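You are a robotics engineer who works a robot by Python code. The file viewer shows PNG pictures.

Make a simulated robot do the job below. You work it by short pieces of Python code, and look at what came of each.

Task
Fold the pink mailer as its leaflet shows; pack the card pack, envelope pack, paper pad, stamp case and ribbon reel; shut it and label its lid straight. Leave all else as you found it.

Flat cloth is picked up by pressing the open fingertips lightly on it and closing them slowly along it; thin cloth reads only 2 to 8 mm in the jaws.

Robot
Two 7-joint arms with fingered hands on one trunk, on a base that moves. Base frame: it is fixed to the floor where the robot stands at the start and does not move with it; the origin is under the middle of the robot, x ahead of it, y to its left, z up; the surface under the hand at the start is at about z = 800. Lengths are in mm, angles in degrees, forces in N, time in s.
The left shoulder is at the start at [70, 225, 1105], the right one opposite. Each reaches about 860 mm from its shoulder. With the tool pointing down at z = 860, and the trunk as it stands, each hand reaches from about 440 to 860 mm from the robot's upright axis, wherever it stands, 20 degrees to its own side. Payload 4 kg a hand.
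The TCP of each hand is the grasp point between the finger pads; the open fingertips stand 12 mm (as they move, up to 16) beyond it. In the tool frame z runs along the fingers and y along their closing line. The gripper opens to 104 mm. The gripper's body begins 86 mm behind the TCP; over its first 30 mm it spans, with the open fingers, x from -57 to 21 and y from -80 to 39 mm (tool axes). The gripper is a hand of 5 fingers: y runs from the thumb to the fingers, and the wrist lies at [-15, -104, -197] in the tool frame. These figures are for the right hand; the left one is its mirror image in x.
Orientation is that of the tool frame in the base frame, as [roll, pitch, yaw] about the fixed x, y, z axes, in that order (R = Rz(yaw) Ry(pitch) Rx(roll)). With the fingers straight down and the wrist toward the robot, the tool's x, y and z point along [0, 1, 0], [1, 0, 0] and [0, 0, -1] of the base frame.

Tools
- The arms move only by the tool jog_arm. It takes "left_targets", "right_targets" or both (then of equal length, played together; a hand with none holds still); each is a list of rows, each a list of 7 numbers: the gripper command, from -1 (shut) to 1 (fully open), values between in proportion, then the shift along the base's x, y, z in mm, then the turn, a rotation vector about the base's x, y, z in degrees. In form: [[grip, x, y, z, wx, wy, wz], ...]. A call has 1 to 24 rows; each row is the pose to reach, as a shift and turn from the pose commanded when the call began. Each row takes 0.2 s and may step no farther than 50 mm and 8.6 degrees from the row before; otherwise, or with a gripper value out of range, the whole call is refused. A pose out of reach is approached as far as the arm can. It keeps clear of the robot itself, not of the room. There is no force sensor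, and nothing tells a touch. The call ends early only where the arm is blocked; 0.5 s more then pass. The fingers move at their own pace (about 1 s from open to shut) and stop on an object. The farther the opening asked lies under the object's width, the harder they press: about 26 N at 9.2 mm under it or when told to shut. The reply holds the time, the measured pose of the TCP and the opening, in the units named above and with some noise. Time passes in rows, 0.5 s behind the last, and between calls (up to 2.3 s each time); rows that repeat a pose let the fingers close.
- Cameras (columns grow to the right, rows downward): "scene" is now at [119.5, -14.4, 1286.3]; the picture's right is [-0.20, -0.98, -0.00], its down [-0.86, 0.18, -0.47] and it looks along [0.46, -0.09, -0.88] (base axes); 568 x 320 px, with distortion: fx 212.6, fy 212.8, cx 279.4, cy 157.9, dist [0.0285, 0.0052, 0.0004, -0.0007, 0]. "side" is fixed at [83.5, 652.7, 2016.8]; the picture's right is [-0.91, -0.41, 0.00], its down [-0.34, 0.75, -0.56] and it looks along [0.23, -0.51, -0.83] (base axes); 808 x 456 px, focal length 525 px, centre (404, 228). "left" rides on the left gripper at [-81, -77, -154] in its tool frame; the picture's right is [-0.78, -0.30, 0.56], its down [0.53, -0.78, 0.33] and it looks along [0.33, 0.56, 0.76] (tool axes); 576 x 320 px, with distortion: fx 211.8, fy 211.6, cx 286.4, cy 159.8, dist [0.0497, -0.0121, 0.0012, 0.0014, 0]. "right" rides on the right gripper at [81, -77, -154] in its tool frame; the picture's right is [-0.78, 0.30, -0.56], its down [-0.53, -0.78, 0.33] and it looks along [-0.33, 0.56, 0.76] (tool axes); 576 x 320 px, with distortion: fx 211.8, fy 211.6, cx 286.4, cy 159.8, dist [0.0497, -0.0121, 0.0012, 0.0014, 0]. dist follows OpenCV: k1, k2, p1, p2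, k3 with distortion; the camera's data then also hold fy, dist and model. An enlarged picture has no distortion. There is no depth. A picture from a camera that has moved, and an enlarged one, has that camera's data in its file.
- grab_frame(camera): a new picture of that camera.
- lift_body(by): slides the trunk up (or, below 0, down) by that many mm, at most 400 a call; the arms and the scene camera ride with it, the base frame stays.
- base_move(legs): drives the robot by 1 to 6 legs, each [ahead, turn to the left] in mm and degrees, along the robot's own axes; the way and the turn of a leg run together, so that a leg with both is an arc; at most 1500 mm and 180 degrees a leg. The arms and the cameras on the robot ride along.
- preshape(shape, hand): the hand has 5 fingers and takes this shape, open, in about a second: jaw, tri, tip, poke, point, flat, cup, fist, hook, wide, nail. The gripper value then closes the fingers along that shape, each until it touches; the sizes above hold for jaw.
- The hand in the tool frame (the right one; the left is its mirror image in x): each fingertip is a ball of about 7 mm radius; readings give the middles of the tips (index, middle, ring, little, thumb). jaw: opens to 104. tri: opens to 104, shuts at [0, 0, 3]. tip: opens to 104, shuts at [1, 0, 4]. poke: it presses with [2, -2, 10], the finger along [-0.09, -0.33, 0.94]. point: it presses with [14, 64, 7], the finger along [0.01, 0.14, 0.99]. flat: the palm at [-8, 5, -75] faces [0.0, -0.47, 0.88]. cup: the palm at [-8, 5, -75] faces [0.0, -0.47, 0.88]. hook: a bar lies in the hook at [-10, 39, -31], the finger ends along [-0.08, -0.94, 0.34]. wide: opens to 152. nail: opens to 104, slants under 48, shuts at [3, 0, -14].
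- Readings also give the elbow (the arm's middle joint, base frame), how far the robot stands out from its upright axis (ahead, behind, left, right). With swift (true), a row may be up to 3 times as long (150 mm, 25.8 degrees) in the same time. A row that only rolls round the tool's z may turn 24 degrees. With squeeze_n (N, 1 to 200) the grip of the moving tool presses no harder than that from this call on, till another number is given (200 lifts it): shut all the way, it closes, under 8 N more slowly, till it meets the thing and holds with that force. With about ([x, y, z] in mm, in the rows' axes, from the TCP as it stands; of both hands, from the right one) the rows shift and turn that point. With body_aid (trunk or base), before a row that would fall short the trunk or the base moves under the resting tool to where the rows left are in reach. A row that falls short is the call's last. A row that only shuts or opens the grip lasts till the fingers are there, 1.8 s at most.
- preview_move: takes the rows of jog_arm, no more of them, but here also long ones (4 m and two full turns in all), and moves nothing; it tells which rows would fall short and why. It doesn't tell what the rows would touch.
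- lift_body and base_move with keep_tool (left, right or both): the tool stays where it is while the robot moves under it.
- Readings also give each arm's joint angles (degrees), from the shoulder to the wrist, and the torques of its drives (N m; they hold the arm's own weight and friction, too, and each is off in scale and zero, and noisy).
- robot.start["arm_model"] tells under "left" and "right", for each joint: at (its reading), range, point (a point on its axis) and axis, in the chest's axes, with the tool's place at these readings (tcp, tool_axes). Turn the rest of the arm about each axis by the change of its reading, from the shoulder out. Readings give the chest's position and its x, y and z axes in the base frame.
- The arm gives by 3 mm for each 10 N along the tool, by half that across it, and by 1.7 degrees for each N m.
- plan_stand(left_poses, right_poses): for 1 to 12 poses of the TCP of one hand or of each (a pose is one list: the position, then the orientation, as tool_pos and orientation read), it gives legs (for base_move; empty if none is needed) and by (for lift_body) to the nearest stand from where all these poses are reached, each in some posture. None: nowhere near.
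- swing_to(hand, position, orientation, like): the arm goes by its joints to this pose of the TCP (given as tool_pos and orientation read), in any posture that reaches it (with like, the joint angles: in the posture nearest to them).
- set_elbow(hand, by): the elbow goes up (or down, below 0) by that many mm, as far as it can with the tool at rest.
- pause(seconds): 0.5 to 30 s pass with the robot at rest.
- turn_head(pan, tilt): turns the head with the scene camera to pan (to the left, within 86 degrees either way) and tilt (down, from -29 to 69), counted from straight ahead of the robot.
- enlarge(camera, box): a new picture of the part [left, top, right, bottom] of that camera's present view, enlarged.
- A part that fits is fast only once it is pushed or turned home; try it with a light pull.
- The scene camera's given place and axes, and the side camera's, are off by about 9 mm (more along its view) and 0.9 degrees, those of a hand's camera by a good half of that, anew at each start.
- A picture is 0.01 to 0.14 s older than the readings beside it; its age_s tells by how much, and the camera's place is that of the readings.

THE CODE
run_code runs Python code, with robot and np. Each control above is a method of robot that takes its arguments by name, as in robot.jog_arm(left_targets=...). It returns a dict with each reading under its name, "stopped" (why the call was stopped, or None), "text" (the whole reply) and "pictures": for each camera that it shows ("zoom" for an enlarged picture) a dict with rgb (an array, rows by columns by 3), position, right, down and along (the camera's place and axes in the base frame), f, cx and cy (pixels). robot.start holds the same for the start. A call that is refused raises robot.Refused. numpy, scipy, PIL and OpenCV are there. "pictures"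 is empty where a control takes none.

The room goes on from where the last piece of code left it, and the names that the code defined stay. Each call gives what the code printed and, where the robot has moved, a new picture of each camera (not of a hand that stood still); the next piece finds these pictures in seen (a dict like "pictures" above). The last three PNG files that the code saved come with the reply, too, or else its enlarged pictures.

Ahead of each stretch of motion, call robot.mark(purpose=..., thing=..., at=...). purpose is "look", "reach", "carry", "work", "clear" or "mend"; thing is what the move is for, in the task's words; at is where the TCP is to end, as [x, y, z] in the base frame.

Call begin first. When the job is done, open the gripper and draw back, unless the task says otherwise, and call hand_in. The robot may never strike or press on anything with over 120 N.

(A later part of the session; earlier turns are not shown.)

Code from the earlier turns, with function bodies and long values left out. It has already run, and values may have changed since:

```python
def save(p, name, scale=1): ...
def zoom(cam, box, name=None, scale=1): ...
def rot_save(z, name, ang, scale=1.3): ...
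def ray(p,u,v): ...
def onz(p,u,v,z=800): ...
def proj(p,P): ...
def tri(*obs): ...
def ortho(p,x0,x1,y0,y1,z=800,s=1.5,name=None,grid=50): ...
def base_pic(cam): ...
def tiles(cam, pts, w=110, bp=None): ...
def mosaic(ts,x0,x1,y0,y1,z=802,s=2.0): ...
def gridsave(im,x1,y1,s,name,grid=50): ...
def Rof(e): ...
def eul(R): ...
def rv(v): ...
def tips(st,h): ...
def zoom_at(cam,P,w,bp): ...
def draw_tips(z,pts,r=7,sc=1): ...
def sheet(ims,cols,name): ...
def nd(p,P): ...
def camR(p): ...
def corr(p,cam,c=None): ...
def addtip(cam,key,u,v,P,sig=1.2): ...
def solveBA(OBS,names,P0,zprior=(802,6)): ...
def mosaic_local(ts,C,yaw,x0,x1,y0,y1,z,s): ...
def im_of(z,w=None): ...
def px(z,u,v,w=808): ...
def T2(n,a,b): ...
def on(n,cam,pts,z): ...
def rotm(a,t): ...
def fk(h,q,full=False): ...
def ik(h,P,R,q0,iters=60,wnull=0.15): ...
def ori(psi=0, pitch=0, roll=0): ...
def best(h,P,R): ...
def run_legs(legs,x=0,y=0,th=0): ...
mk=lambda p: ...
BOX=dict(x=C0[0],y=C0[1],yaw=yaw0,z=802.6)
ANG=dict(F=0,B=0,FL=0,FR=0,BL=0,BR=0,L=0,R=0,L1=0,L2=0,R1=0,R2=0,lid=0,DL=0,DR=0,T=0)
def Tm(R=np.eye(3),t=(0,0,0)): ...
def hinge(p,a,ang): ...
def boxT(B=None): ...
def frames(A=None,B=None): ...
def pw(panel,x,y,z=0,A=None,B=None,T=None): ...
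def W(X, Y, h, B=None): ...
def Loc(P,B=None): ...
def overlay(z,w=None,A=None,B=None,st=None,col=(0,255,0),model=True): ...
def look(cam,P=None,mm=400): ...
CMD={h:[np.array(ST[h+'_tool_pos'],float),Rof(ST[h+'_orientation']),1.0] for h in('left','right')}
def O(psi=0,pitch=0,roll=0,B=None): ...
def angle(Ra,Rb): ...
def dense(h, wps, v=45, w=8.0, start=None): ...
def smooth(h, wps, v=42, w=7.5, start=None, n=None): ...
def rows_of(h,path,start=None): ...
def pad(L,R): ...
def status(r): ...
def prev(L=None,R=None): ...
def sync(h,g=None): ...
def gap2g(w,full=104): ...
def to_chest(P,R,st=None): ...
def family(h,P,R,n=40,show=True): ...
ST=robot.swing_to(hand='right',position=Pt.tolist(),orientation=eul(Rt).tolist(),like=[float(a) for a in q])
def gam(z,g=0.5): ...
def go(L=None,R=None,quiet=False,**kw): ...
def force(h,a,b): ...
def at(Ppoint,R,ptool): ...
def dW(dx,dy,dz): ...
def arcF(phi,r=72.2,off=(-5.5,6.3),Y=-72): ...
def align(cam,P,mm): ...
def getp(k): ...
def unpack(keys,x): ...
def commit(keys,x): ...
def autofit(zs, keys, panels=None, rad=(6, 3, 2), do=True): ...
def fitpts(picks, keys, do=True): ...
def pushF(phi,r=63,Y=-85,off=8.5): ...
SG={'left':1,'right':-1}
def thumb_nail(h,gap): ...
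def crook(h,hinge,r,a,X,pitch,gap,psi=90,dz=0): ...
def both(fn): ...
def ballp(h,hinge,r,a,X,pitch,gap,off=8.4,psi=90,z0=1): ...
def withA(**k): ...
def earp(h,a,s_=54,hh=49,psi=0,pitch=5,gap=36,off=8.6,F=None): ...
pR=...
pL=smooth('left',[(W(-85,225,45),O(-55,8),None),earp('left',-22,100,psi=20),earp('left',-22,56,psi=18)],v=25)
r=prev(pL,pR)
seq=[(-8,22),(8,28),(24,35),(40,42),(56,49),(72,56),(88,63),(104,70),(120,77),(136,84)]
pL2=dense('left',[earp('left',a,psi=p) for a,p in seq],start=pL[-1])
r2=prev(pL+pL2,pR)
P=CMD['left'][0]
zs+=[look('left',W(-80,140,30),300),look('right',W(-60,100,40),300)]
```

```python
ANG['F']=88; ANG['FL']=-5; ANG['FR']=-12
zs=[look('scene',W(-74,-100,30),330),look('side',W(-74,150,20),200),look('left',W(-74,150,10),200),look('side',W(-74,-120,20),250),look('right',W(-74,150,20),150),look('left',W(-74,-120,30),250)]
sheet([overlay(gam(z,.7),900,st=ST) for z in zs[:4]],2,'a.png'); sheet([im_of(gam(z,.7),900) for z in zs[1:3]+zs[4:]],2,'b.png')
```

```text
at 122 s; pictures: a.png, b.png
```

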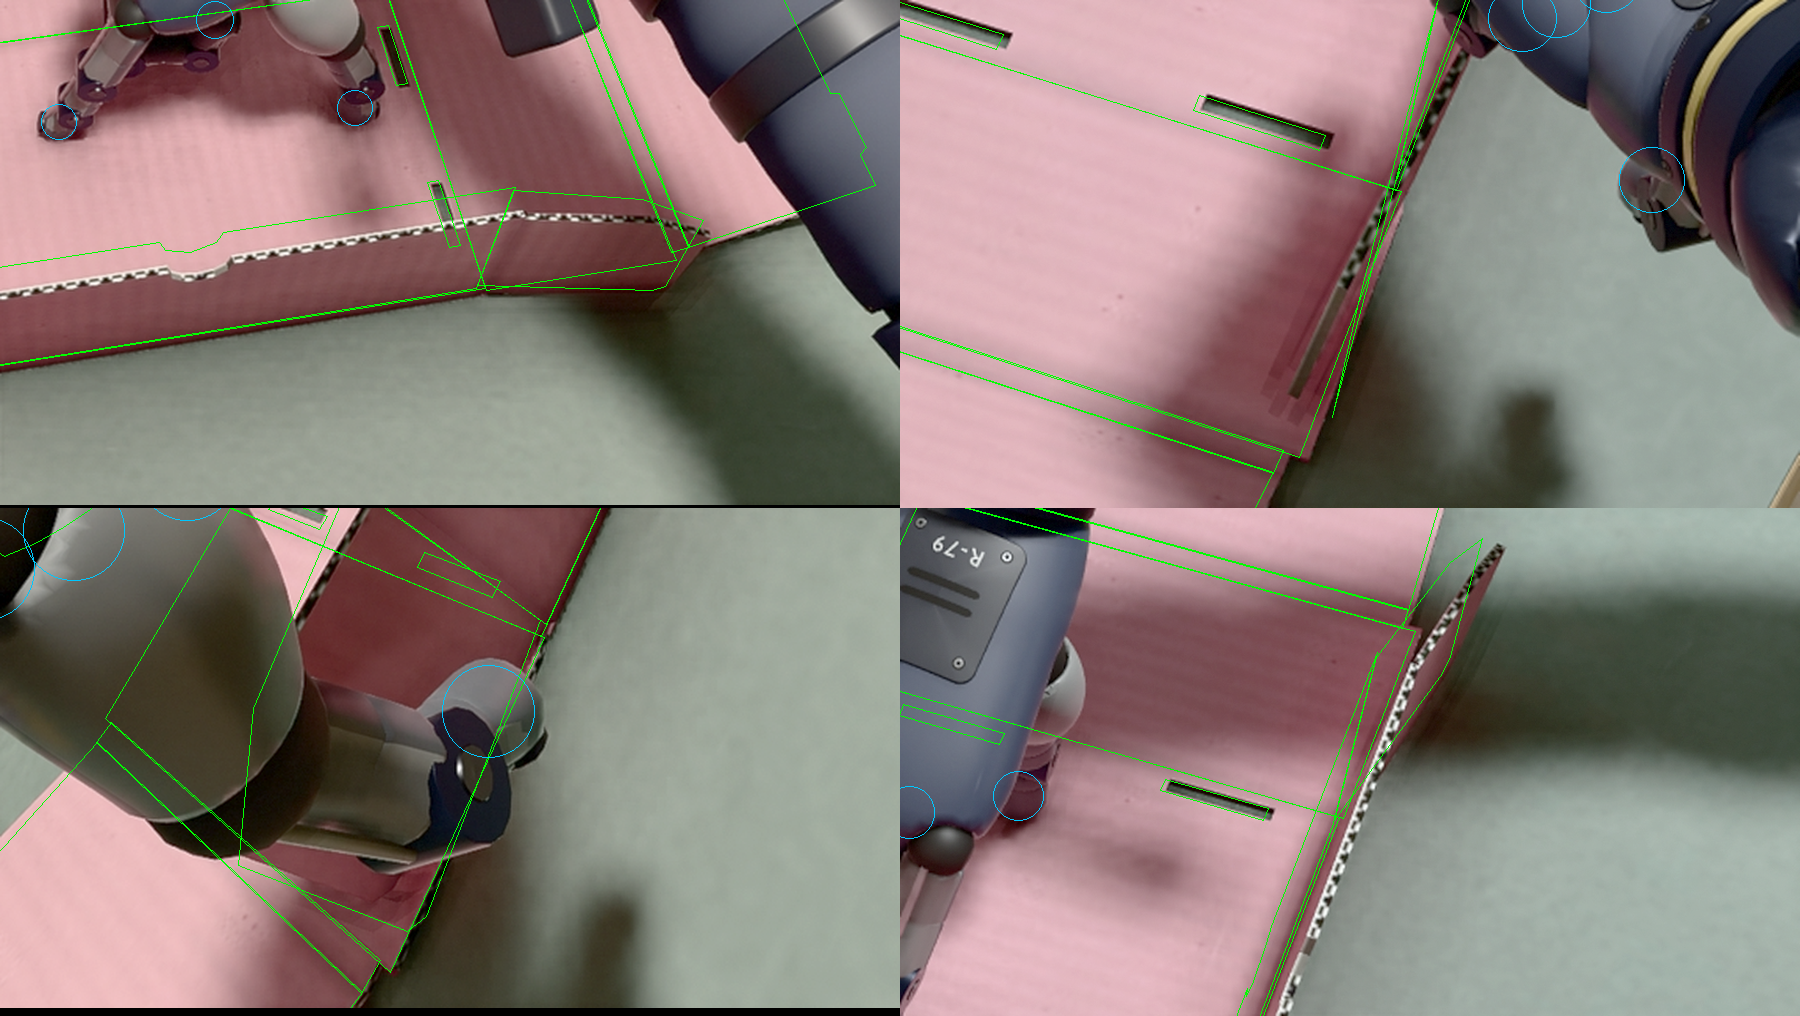

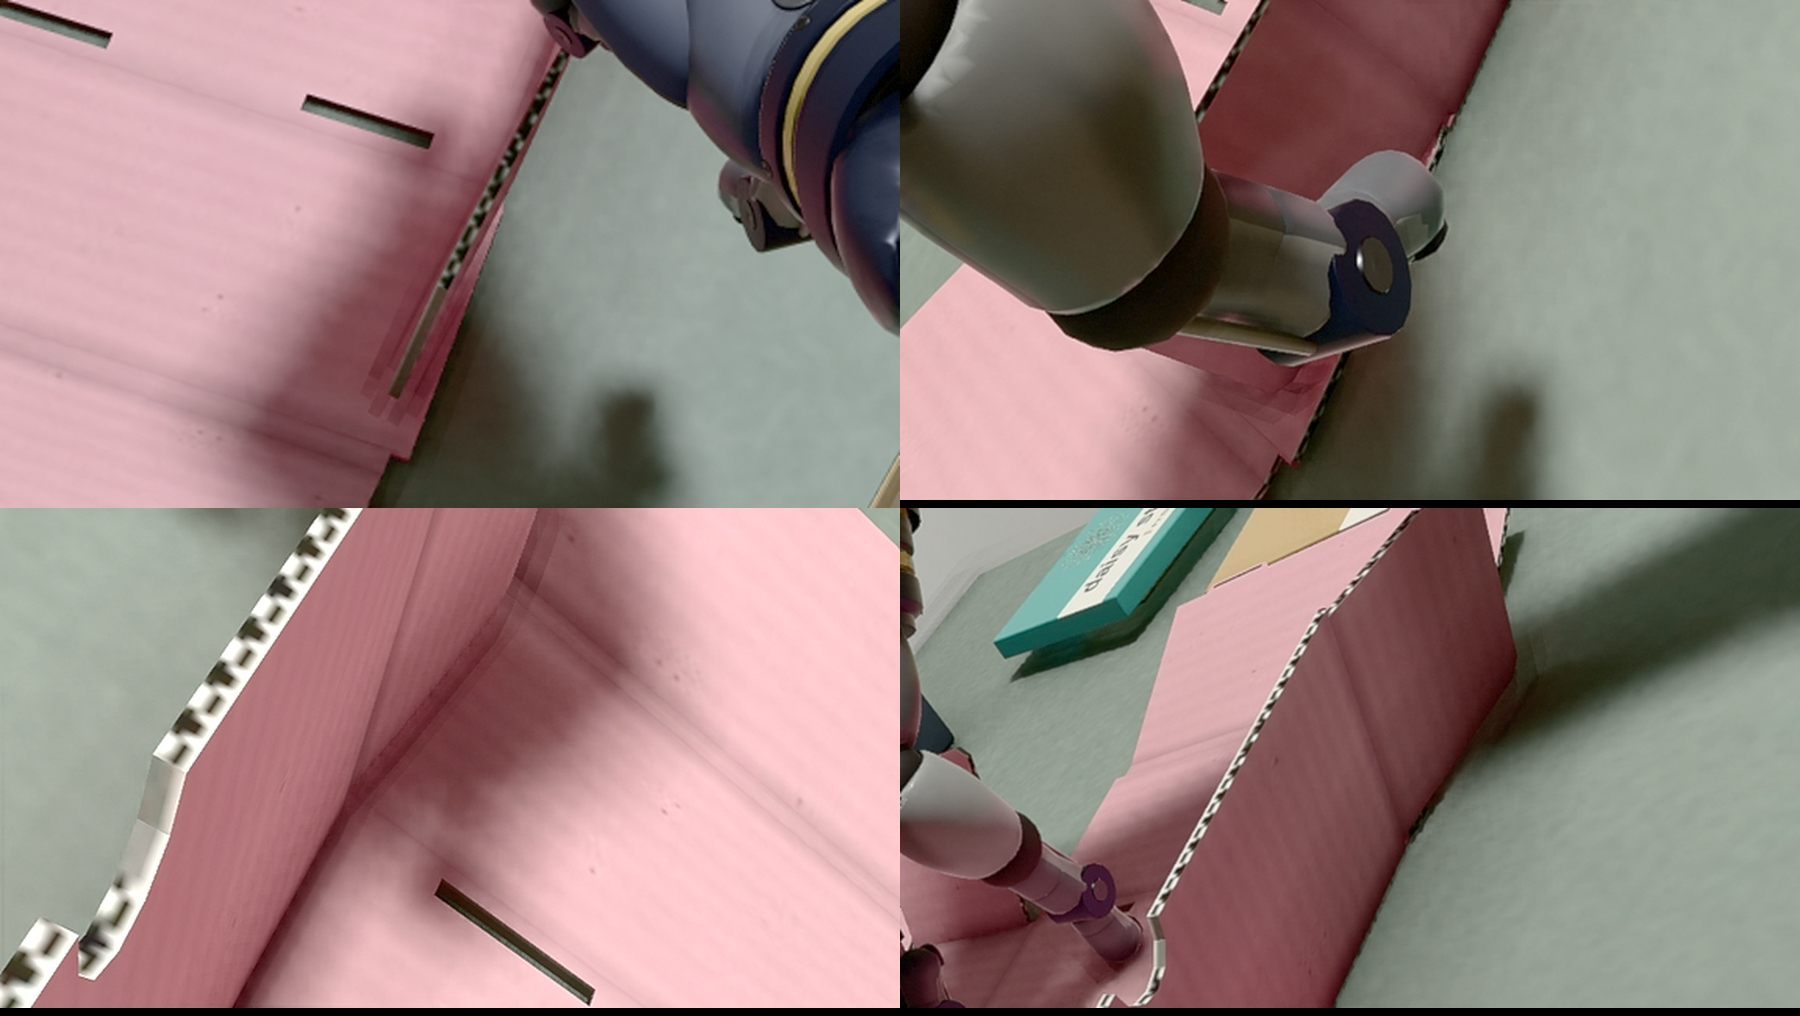

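```python
ANG['F']=81.5; ANG['FL']=7; ANG['FR']=-15
B0=dict(BOX); B1=dict(BOX,x=328.0,y=-227.0,yaw=-5.3)
def carry(Pose,Ba,Bb):
    T=boxT(Bb)@np.linalg.inv(boxT(Ba)); return ((T@np.r_[Pose[0],1])[:3],T[:3,:3]@Pose[1],Pose[2])
tgt=carry(CMD['right'],B0,B1)
robot.mark(purpose='mend',thing='pink mailer',at=tgt[0].tolist())
THO={'left':np.array([0,-59.5,2.4]),'right':np.array([0,-59.5,2.0])}
def earlow(h,a,s_=58,hh=21,psi=0,pitch=40,off=8.0,F=None,B=None):
    n='FL' if h=='left' else 'FR'; A=withA(**{n:a})
    if F: A['F']=F
    R=O(-SG[h]*psi,pitch,B=B)
    return (at(pw(n,-74.3-hh,SG[h]*(113+s_),-1-off,A=A,B=B),R,THO[h]),R,1.0)
e=earlow('left',-22,psi=22,B=B1)
pL=smooth('left',[(e[0]+[0,0,45],e[1],1.0)],v=15); pR=dense('right',[tgt+(7,)])
r=prev(pL,pR)
if not any('short' in k for k in r):
    go(pL,pR)
    BOX.update(B1)
    zs=[look('scene',W(0,0,20),750),look('side',W(0,0,20),750)]
    autofit(zs,['x','y','yaw'],panels=['L','R','L2','R2','DL','DR','T'],rad=(12,8,4,2))
    zs+=[look('left',W(-80,140,30),300),look('right',W(-60,100,40),300)]
    sheet([overlay(z,900,st=ST) for z in zs],2,'a.png')
```

```text
every row is in reach
left fingertips at the last pose, as now bent (base frame): [[304.0, -89.0, 930.0], [251.0, -51.0, 937.0], [252.0, -33.0, 941.0], [252.0, -21.0, 945.0], [248.0, -59.0, 878.0]]
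right fingertips at the last pose, as now bent (base frame): [[357.0, -197.0, 800.0], [352.0, -261.0, 848.0], [367.0, -268.0, 856.0], [378.0, -271.0, 863.0], [332.0, -314.0, 801.0]]
left loc [-60.1 182.6 102.3] err [-0.8 -0.  -0.3] dang 0.3 gap 93.6 nail q [-27, 19, -4, 140, 21, -33, -6] elb [-495.  434.   98.]
   index [-20.8 158.3 138.6] middle [-83.9 207.9 136. ] thumb [-97.4 205.7  63.8]
right loc [ 0.9 -5.4  8.2] err [ 3.6 -2.9  8.2] dang 0.9 gap 95.2 nail q [34, 15, -36, 88, 58, -82, -46] elb [-289. -237.  125.]
   index [15.7 54.1  7.6] middle [ 8.8 -9.9 55.4] thumb [-12.5 -64.9   9.1]
t 124.7 chest [-155.8, -180.7, 1187.1] stopped None
n [15, 21] med 0.79
{'x': 329.7, 'y': -226.2, 'yaw': -2.9}
at 128 s; pictures: scene, right, left, side, a.png
```

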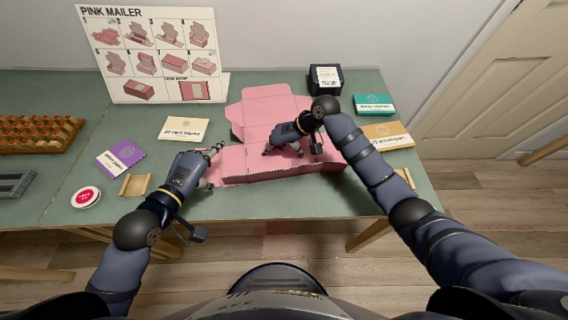

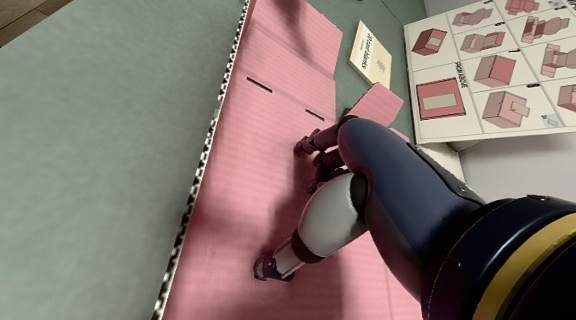

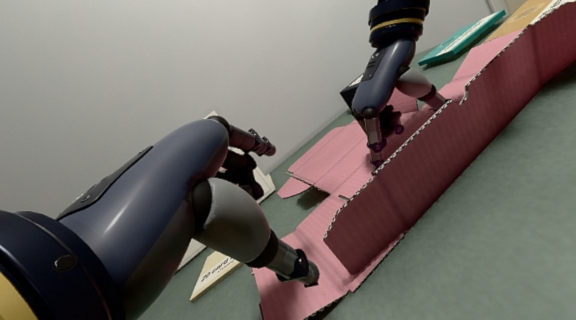

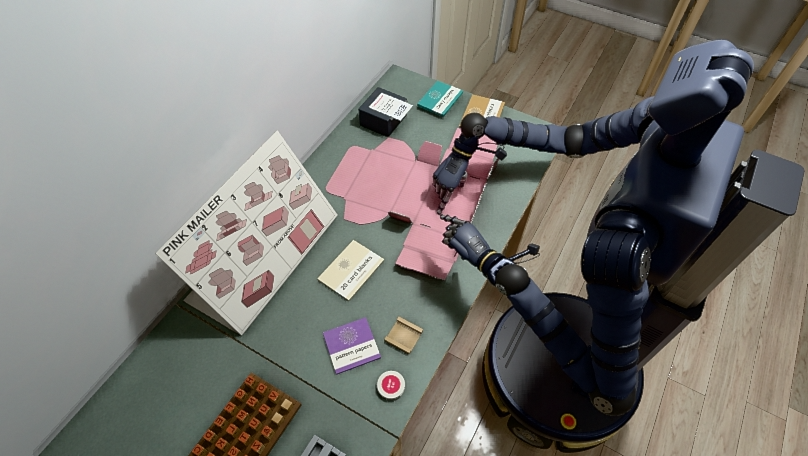

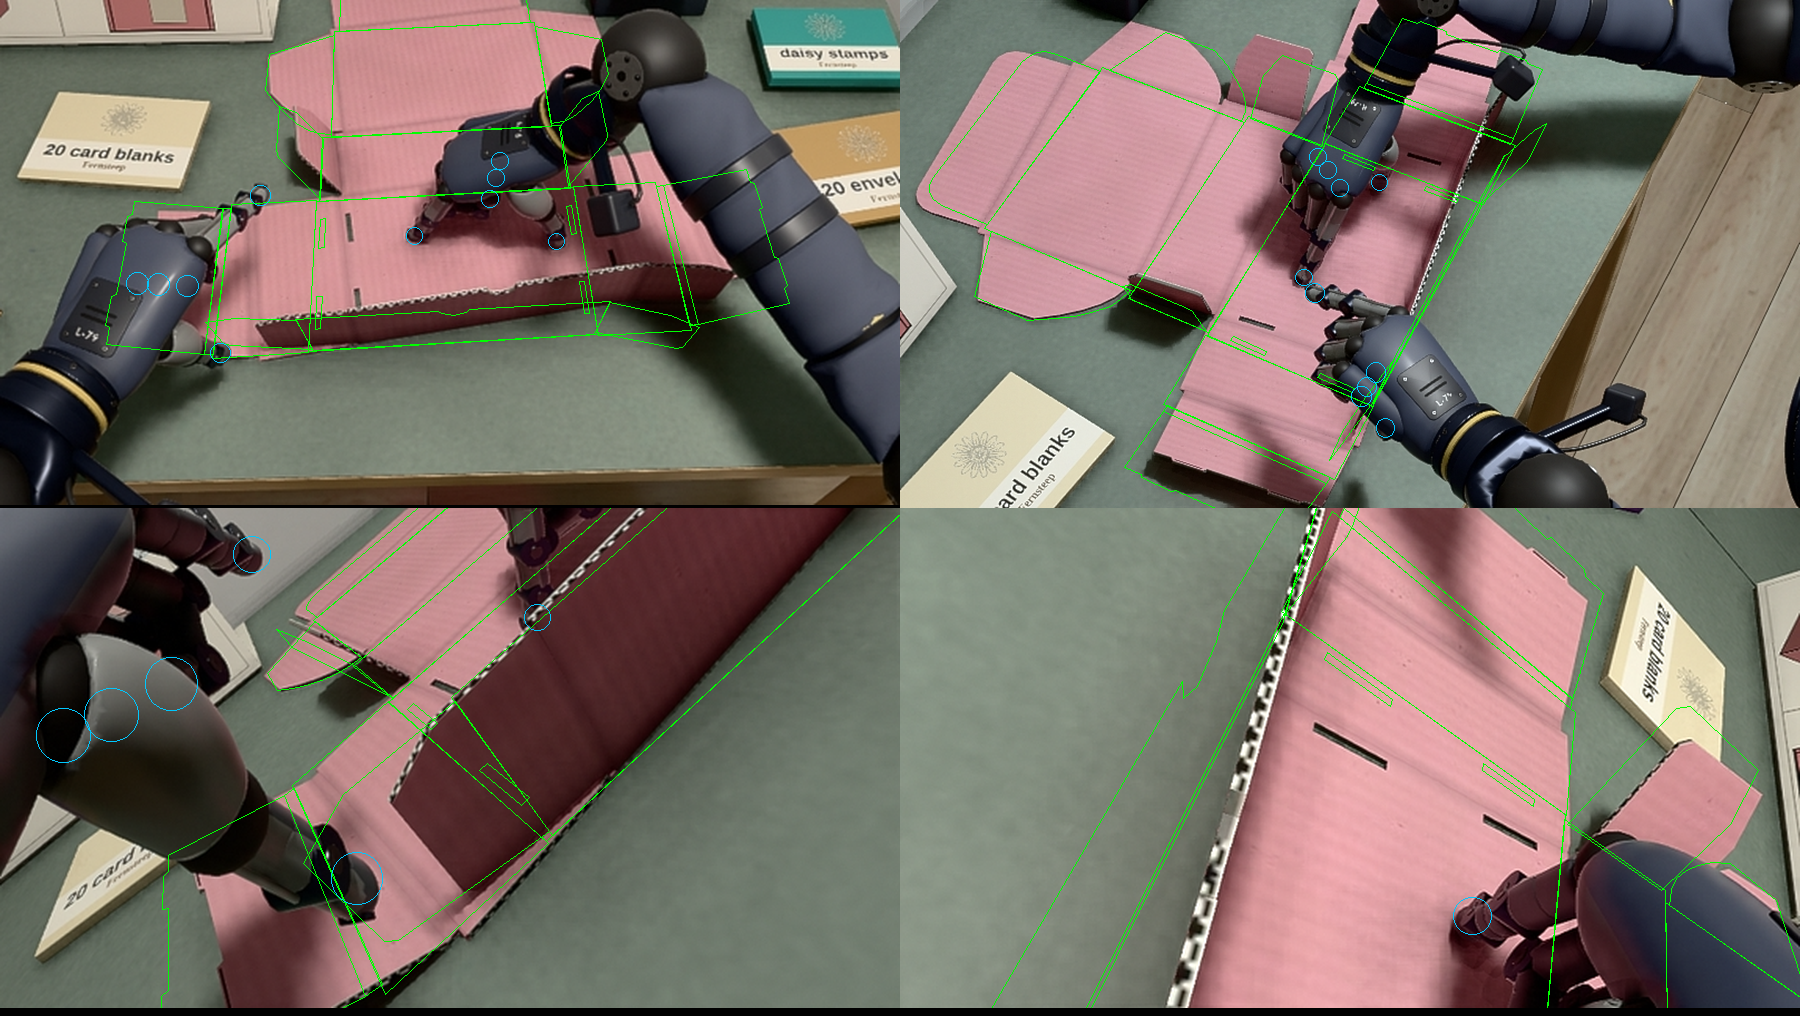

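```python
BOX.update(B0)
autofit(zs[:2],['x','y','yaw'],panels=['L','R','L2','R2','DL','DR','T'],rad=(5,3,2))
pR=smooth('right',[(CMD['right'][0]+[0,0,24],None,None),(W(22,-46,22),O(85),1.0),(W(22,-46,-1),O(85),1.0)],v=18)
pL=smooth('left',[earlow('left',-22,psi=22,hh=40),earlow('left',-8,psi=22)],v=12)
seq=[(8,26),(22,33),(36,41),(50,49),(64,57),(78,65),(92,73),(106,81),(118,88),(126,93)]
pL2=dense('left',[earlow('left',a,psi=p) for a,p in seq],start=pL[-1])
r=prev(pL,pR); r2=prev(pL+pL2,pR)
if not any('short' in k for k in list(r)+list(r2)):
    go(pL,pR); A6=ST
    robot.mark(purpose='work',thing='pink mailer front left ear',at=pL2[-1][0].tolist())
    go(pL2[:5],None); print(force('left',A6,ST))
    ANG['FL']=64
    zs=[look('scene',W(-40,60,20),450),look('side',W(-40,60,20),450),look('left',tips(ST,'left')[4],240),look('right',W(-60,80,40),300)]
    sheet([overlay(z,900,st=ST) for z in zs],2,'a.png')
```

```text
n [47, 126] med 0.37
{'x': 346.8, 'y': -253.3, 'yaw': 3.7}
every row is in reach
left fingertips at the last pose, as now bent (base frame): [[328.0, -119.0, 896.0], [256.0, -85.0, 894.0], [254.0, -67.0, 898.0], [252.0, -55.0, 902.0], [243.0, -90.0, 821.0]]
right fingertips at the last pose, as now bent (base frame): [[373.0, -238.0, 799.0], [381.0, -301.0, 847.0], [397.0, -305.0, 855.0], [408.0, -307.0, 862.0], [372.0, -358.0, 800.0]]
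every row is in reach
left fingertips at the last pose, as now bent (base frame): [[316.0, -259.0, 906.0], [324.0, -180.0, 904.0], [340.0, -173.0, 908.0], [351.0, -167.0, 912.0], [315.0, -170.0, 831.0]]
right fingertips at the last pose, as now bent (base frame): [[373.0, -238.0, 799.0], [381.0, -301.0, 847.0], [397.0, -305.0, 855.0], [408.0, -307.0, 862.0], [372.0, -358.0, 800.0]]
left loc [-51.9 153.2  60.8] err [0.5 0.4 1.2] dang 0.5 gap 93.6 nail q [-28, 4, -11, 132, 0, -27, -2] elb [-520.  361.   88.]
   index [ -9.5 135.1  97.2] middle [-79.3 174.8  94.3] thumb [-92.2 170.3  22.1]
right loc [ 23.1 -43.7   9.1] err [ 1.1  2.3 10.1] dang 0.6 gap 97.2 nail q [40, 16, -35, 77, 67, -86, -63] elb [-263. -240.  152.]
   index [27.  14.9  7.6] middle [ 31.9 -47.1  56.3] thumb [  16.7 -105.     7.6]
t 131.8 chest [-157.3, -180.7, 1187.3] stopped None
left loc [ -8.5 124.   69.2] err [1.2 0.8 1.4] dang 0.4 gap 94.6 nail q [-2, 39, -26, 121, 36, -21, -2] elb [-345.  513.  127.]
   index [ 21.1  88.8 105.7] middle [-23.5 155.5 102.7] thumb [-36.7 157.4  30.4]
right loc [ 23.  -42.5  10. ] err [ 1.   3.5 11. ] dang 0.9 gap 96.3 nail q [40, 16, -35, 77, 67, -86, -63] elb [-263. -240.  152.]
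   index [27.9 13.2  7.4] middle [ 31.7 -46.2  57.2] thumb [  18.4 -103.     7.8]
t 134.1 chest [-157.6, -180.2, 1187.2] stopped None
(array([ -1.45, -10.25,  -4.59]), array([ 5.66,  5.06,  4.43, -1.14,  0.08,  0.14,  0.02]))
at 136 s; pictures: scene, right, left, side, a.png
```

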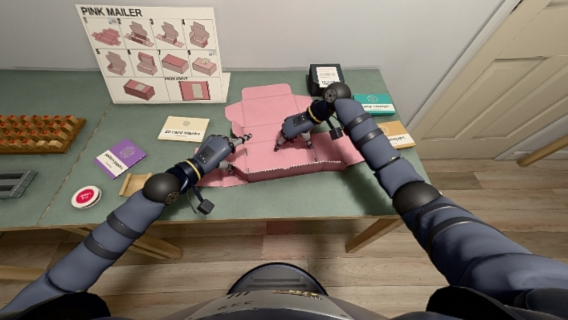

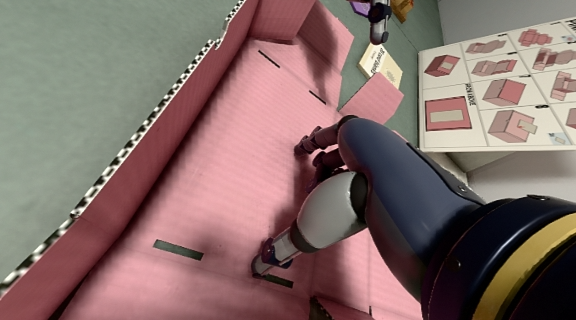

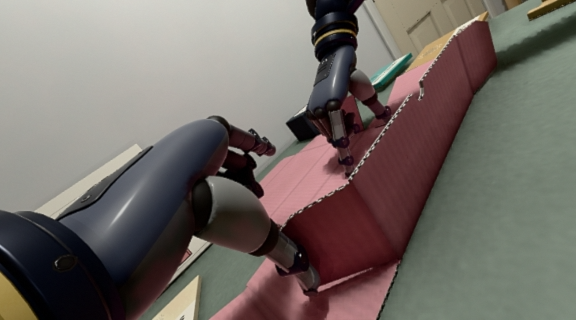

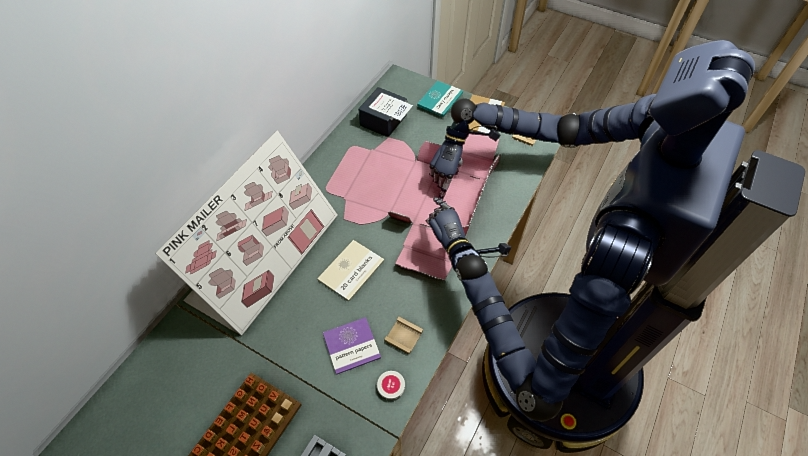

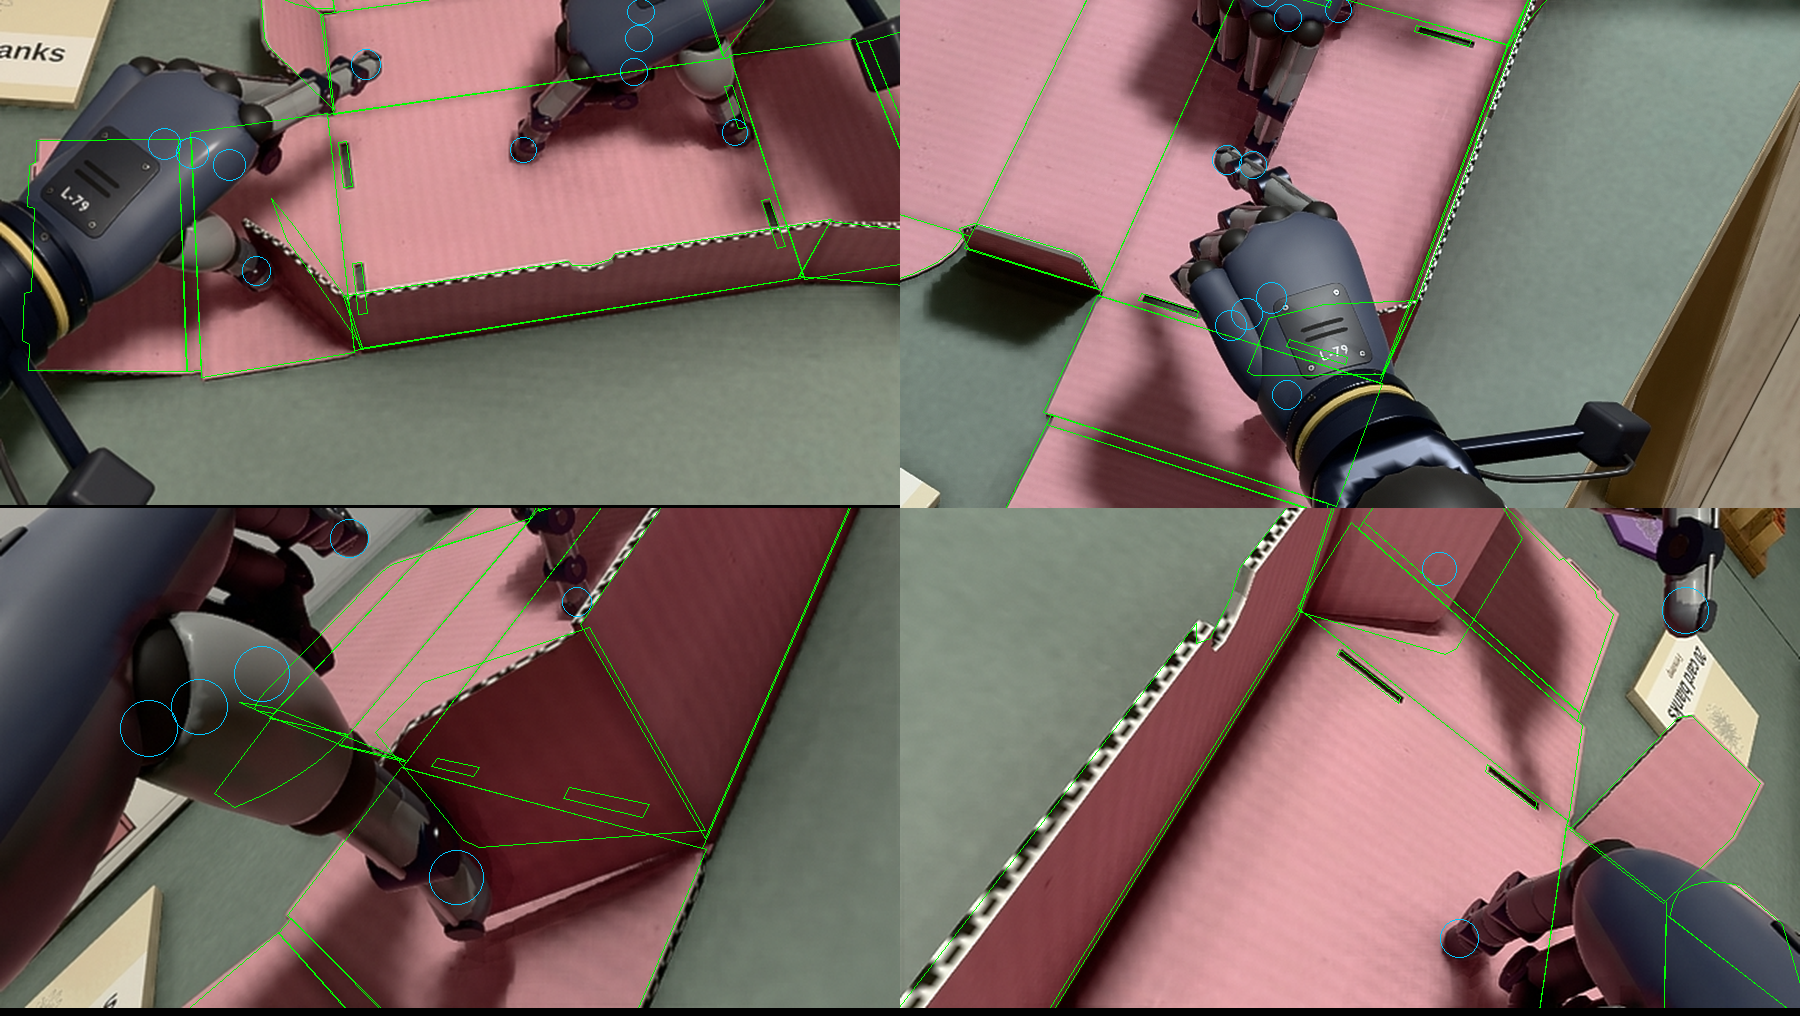

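```python
go(pL2[5:],None)
ANG['FL']=124
zs=[look('scene',W(-40,60,20),450),look('right',W(-60,80,40),300)]; i1=[overlay(z,900,st=ST) for z in zs]
go(dense('left',[earlow('left',a,psi=p) for a,p in ((106,91),(86,90),(66,90),(48,90))]),None)
ANG['FL']=63
zs=[look('scene',W(-40,60,20),450),look('right',W(-60,80,40),300)]
sheet(i1+[overlay(z,900,st=ST) for z in zs],2,'a.png')
```

```text
left loc [-27.6  42.5  69.9] err [1.  1.1 0.3] dang 0.5 gap 96.2 nail q [87, 39, -129, 96, 40, 34, 31] elb [-93. 464. 360.]
   index [-31.   -3.6 106.1] middle [-16.3  75.3 103.6] thumb [-23.6  91.2  30.8]
right loc [ 23.2 -44.2  10.8] err [ 1.2  1.8 11.8] dang 0.9 gap 91.8 nail q [40, 16, -35, 77, 67, -86, -63] elb [-263. -240.  152.]
   index [27.9 10.7  8.9] middle [ 31.9 -47.8  58. ] thumb [  18.2 -104.1    9. ]
t 140.3 chest [-157.5, -180.2, 1187.1] stopped None
left loc [-38.7 113.4  68.7] err [ 1.3 -0.3  1.2] dang 0.4 gap 97.7 nail q [83, 52, -127, 101, 30, 34, 34] elb [-136.  528.  354.]
   index [-39.3  67.4 105.2] middle [-29.5 147.1 102.2] thumb [-39.1 158.8  29. ]
right loc [ 23.3 -44.3  10.8] err [ 1.3  1.7 11.8] dang 1.0 gap 89.6 nail q [40, 16, -35, 76, 67, -86, -64] elb [-261. -242.  154.]
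   index [27.9 10.6  9. ] middle [ 32. -48.  58.] thumb [  18.4 -104.2    8.9]
t 142.7 chest [-156.4, -178.5, 1189.8] stopped None
at 144 s; pictures: scene, right, left, side, a.png
```

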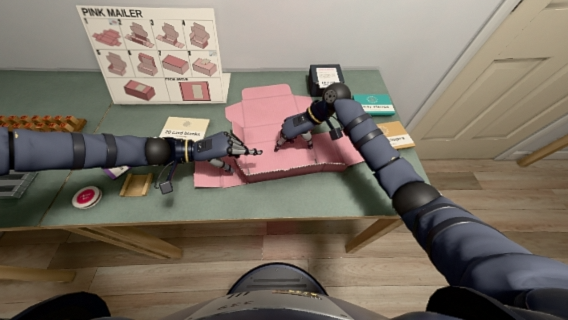

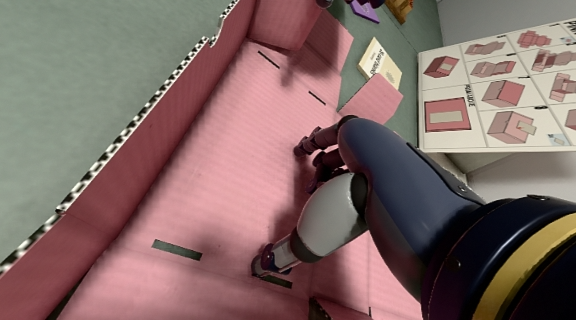

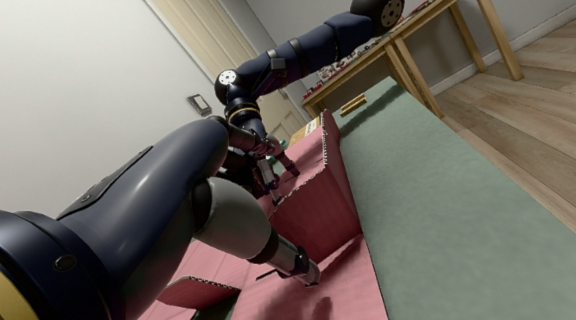

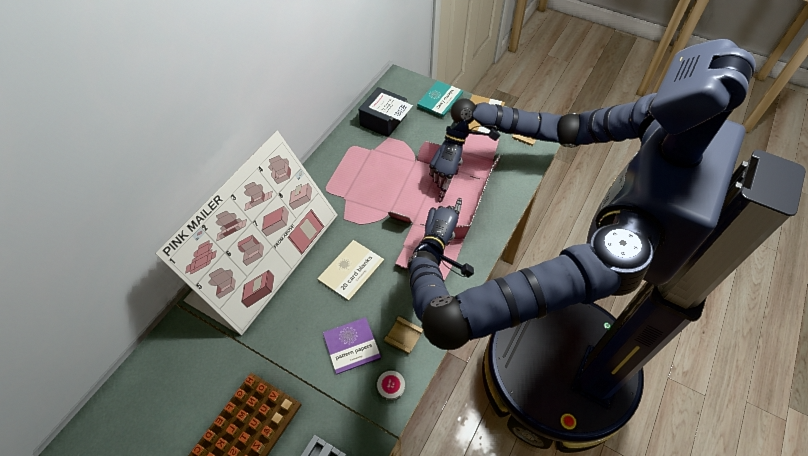

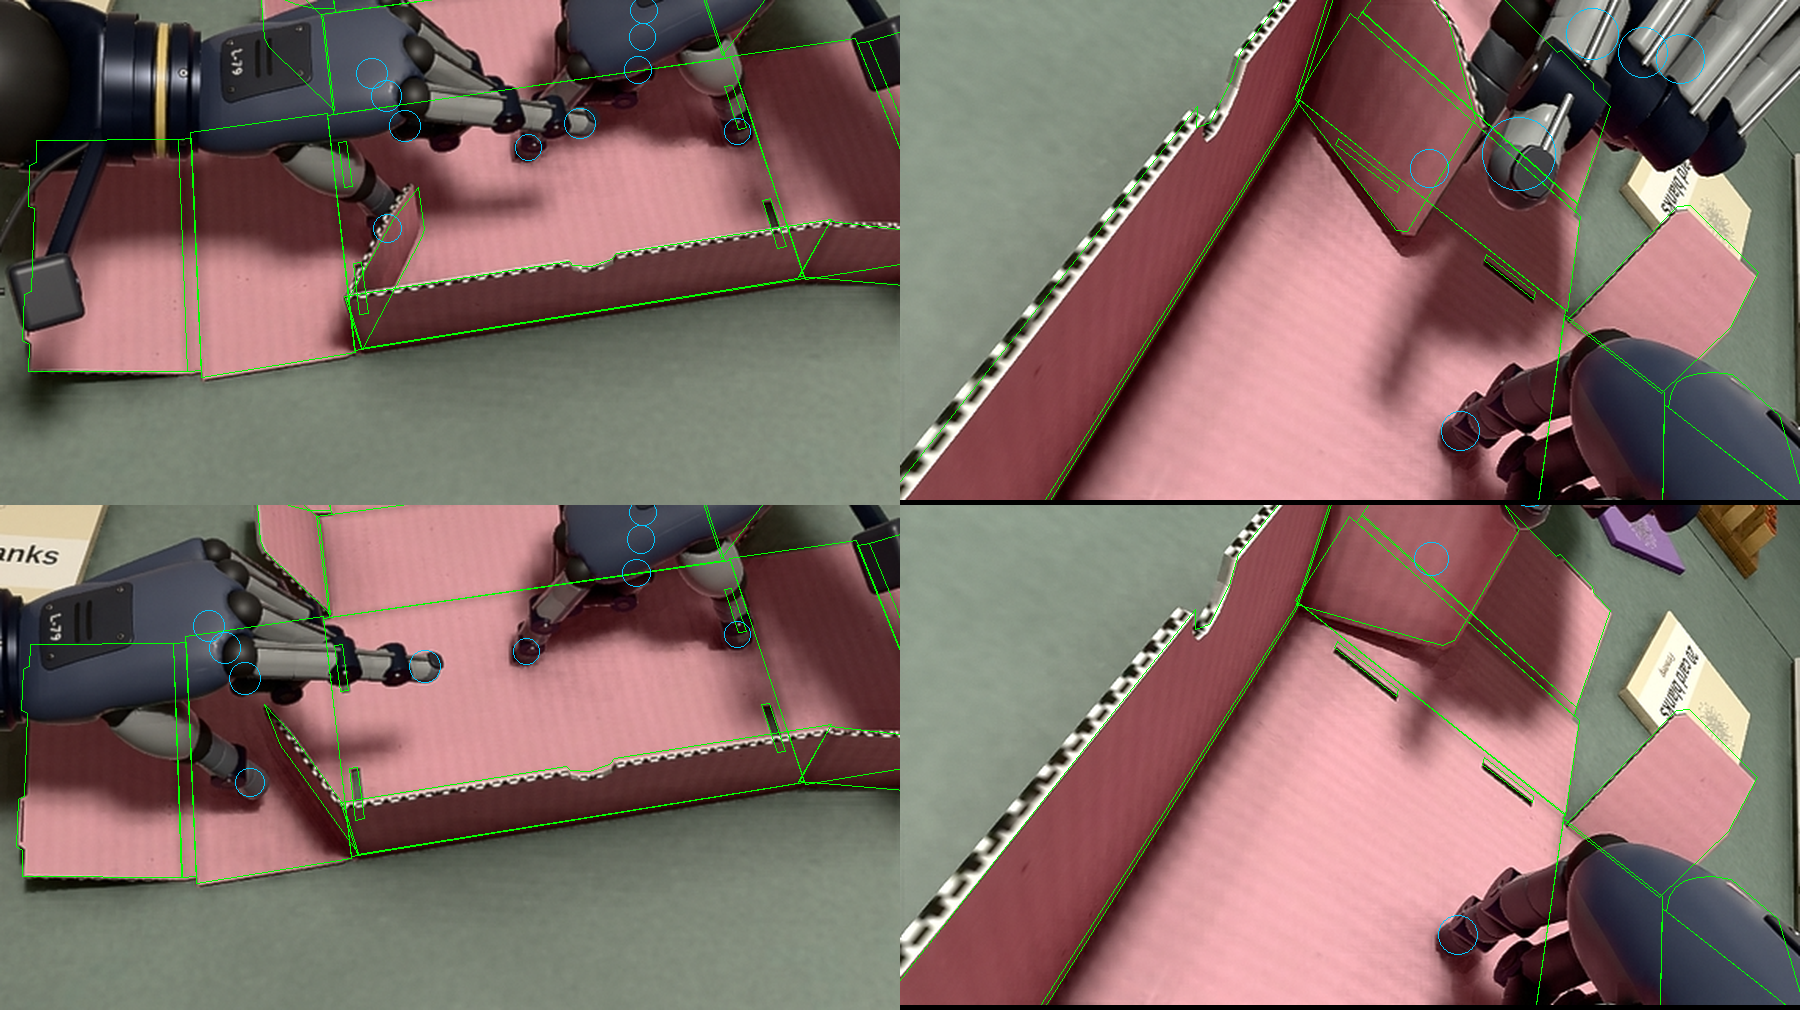

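```python
ANG['FL']=62
def sideA(h,sg,rho): n='L' if h=='left' else 'R'; return withA(**{n:sg,n+'1':rho/2,n+'2':rho/2})
def underp(h,sg,rho,d=61,X=-10,pitch=10,gap=36,off=8.3):
    n='L2' if h=='left' else 'R2'; R=O(-SG[h]*90,pitch)
    return (at(pw(n,X,SG[h]*(198.5+d),-1-off,A=sideA(h,sg,rho)),R,thumb_nail(h,gap)),R,gap2g(gap))
def thumbp(h,X,Y,z,pitch,gap=36):
    R=O(-SG[h]*90,pitch); return (at(W(X,SG[h]*Y,z),R,thumb_nail(h,gap)),R,gap2g(gap))
pL=smooth('left',[thumbp('left',-25,235,62,30,70),thumbp('left',-12,290,45,20),thumbp('left',-10,289,14,18)],v=26)
pL2=dense('left',[thumbp('left',-10,274,13,18),thumbp('left',-10,262,13,18)]+[underp('left',sg,rho,pitch=p) for sg,rho,p in ((4,21,16),(10,22,13),(17,25,10),(25,30,6),(33,38,0))],start=pL[-1])
print(Loc(pL2[1][0]),Loc(pL2[2][0]))
r=prev(pL+pL2,None)
if not any('short' in k for k in r):
    robot.mark(purpose='reach',thing='pink mailer left side wall',at=pL[-1][0].tolist())
    go(pL,None)
    zs=[look('scene',W(0,200,20),450),look('left',tips(ST,'left')[4],200)]; i1=[overlay(z,900,st=ST) for z in zs]
    sheet(i1,2,'a.png')
```

```text
[ -8.5  233.17   6.8 ] [ -8.5  228.29  19.16]
every row is in reach
left fingertips at the last pose, as now bent (base frame): [[330.0, -126.0, 887.0], [335.0, -64.0, 936.0], [351.0, -60.0, 944.0], [362.0, -57.0, 951.0], [323.0, -8.0, 887.0]]
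left loc [ -8.5 260.9   6.2] err [-0.   0.7 -1.6] dang 0.3 gap 34.6 nail q [87, 63, -128, 94, -12, 37, 68] elb [-179.  571.  364.]
   index [-10.6 243.1  25.9] middle [ -0.1 280.2  50.8] thumb [ -8.7 288.9  12.5]
right loc [ 23.3 -44.   11. ] err [ 1.3  2.  12. ] dang 0.9 gap 88.9 nail q [40, 16, -35, 77, 67, -86, -63] elb [-260. -244.  149.]
   index [27.9 10.9  9.2] middle [ 32.1 -47.7  58.1] thumb [  18.5 -103.9    9.1]
t 148.0 chest [-156.2, -180.3, 1185.4] stopped None
at 149 s; pictures: scene, left, side, a.png
```

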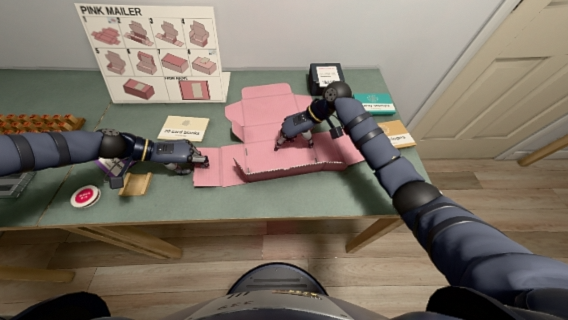

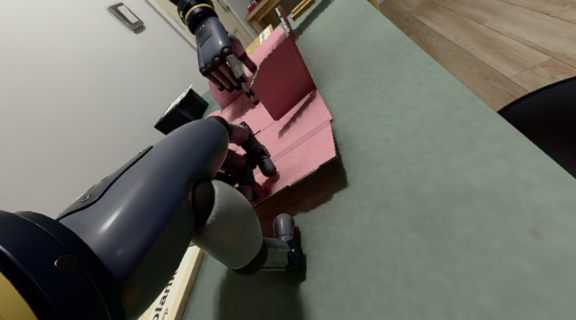

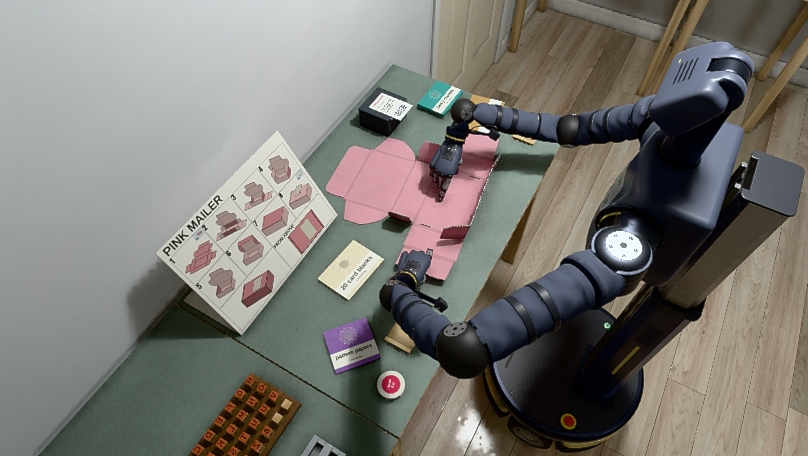

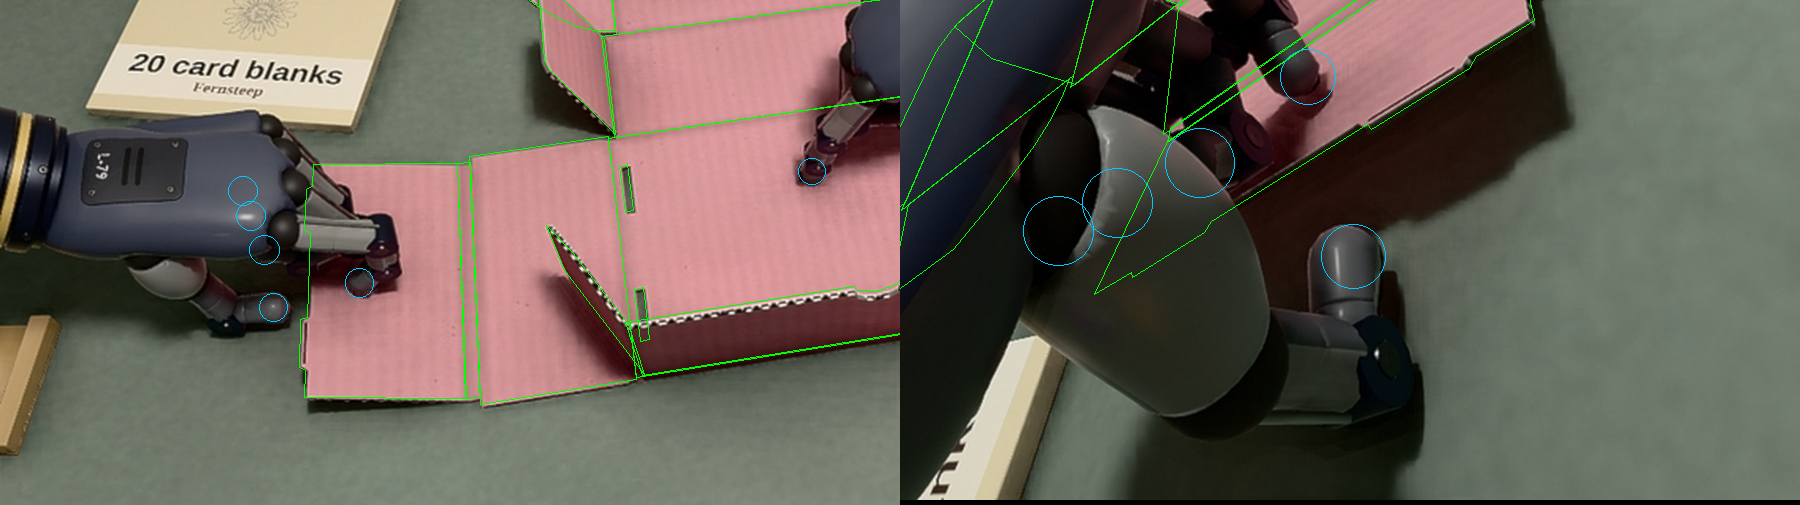

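```python
robot.mark(purpose='work',thing='pink mailer left side wall',at=pL2[-1][0].tolist())
go(pL2,None)
ANG.update(sideA('left',33,38))
zs=[look('scene',W(0,160,50),450),look('side',W(0,160,50),450),look('left',tips(ST,'left')[4],300),look('right',W(-20,150,50),350)]
sheet([overlay(z,900,st=ST) for z in zs],2,'a.png')
```

```text
left loc [ -6.8 185.8  89. ] err [ 1.7 -0.1  1.2] dang 0.4 gap 36.1 nail q [110, 48, -137, 107, -47, 28, 122] elb [-133.  508.  455.]
   index [ -8.  161.1 103.4] middle [  2.8 190.6 135.4] thumb [ -7.7 211.3 103.8]
right loc [ 23.6 -44.2  11.1] err [ 1.6  1.8 12.1] dang 0.8 gap 88.3 nail q [40, 15, -35, 76, 67, -86, -63] elb [-265. -240.  151.]
   index [28.2 10.7  9.1] middle [ 32.4 -47.8  58.3] thumb [  19.2 -102.9    9.9]
t 151.3 chest [-156.6, -181.0, 1188.7] stopped None
at 153 s; pictures: scene, left, side, a.png
```

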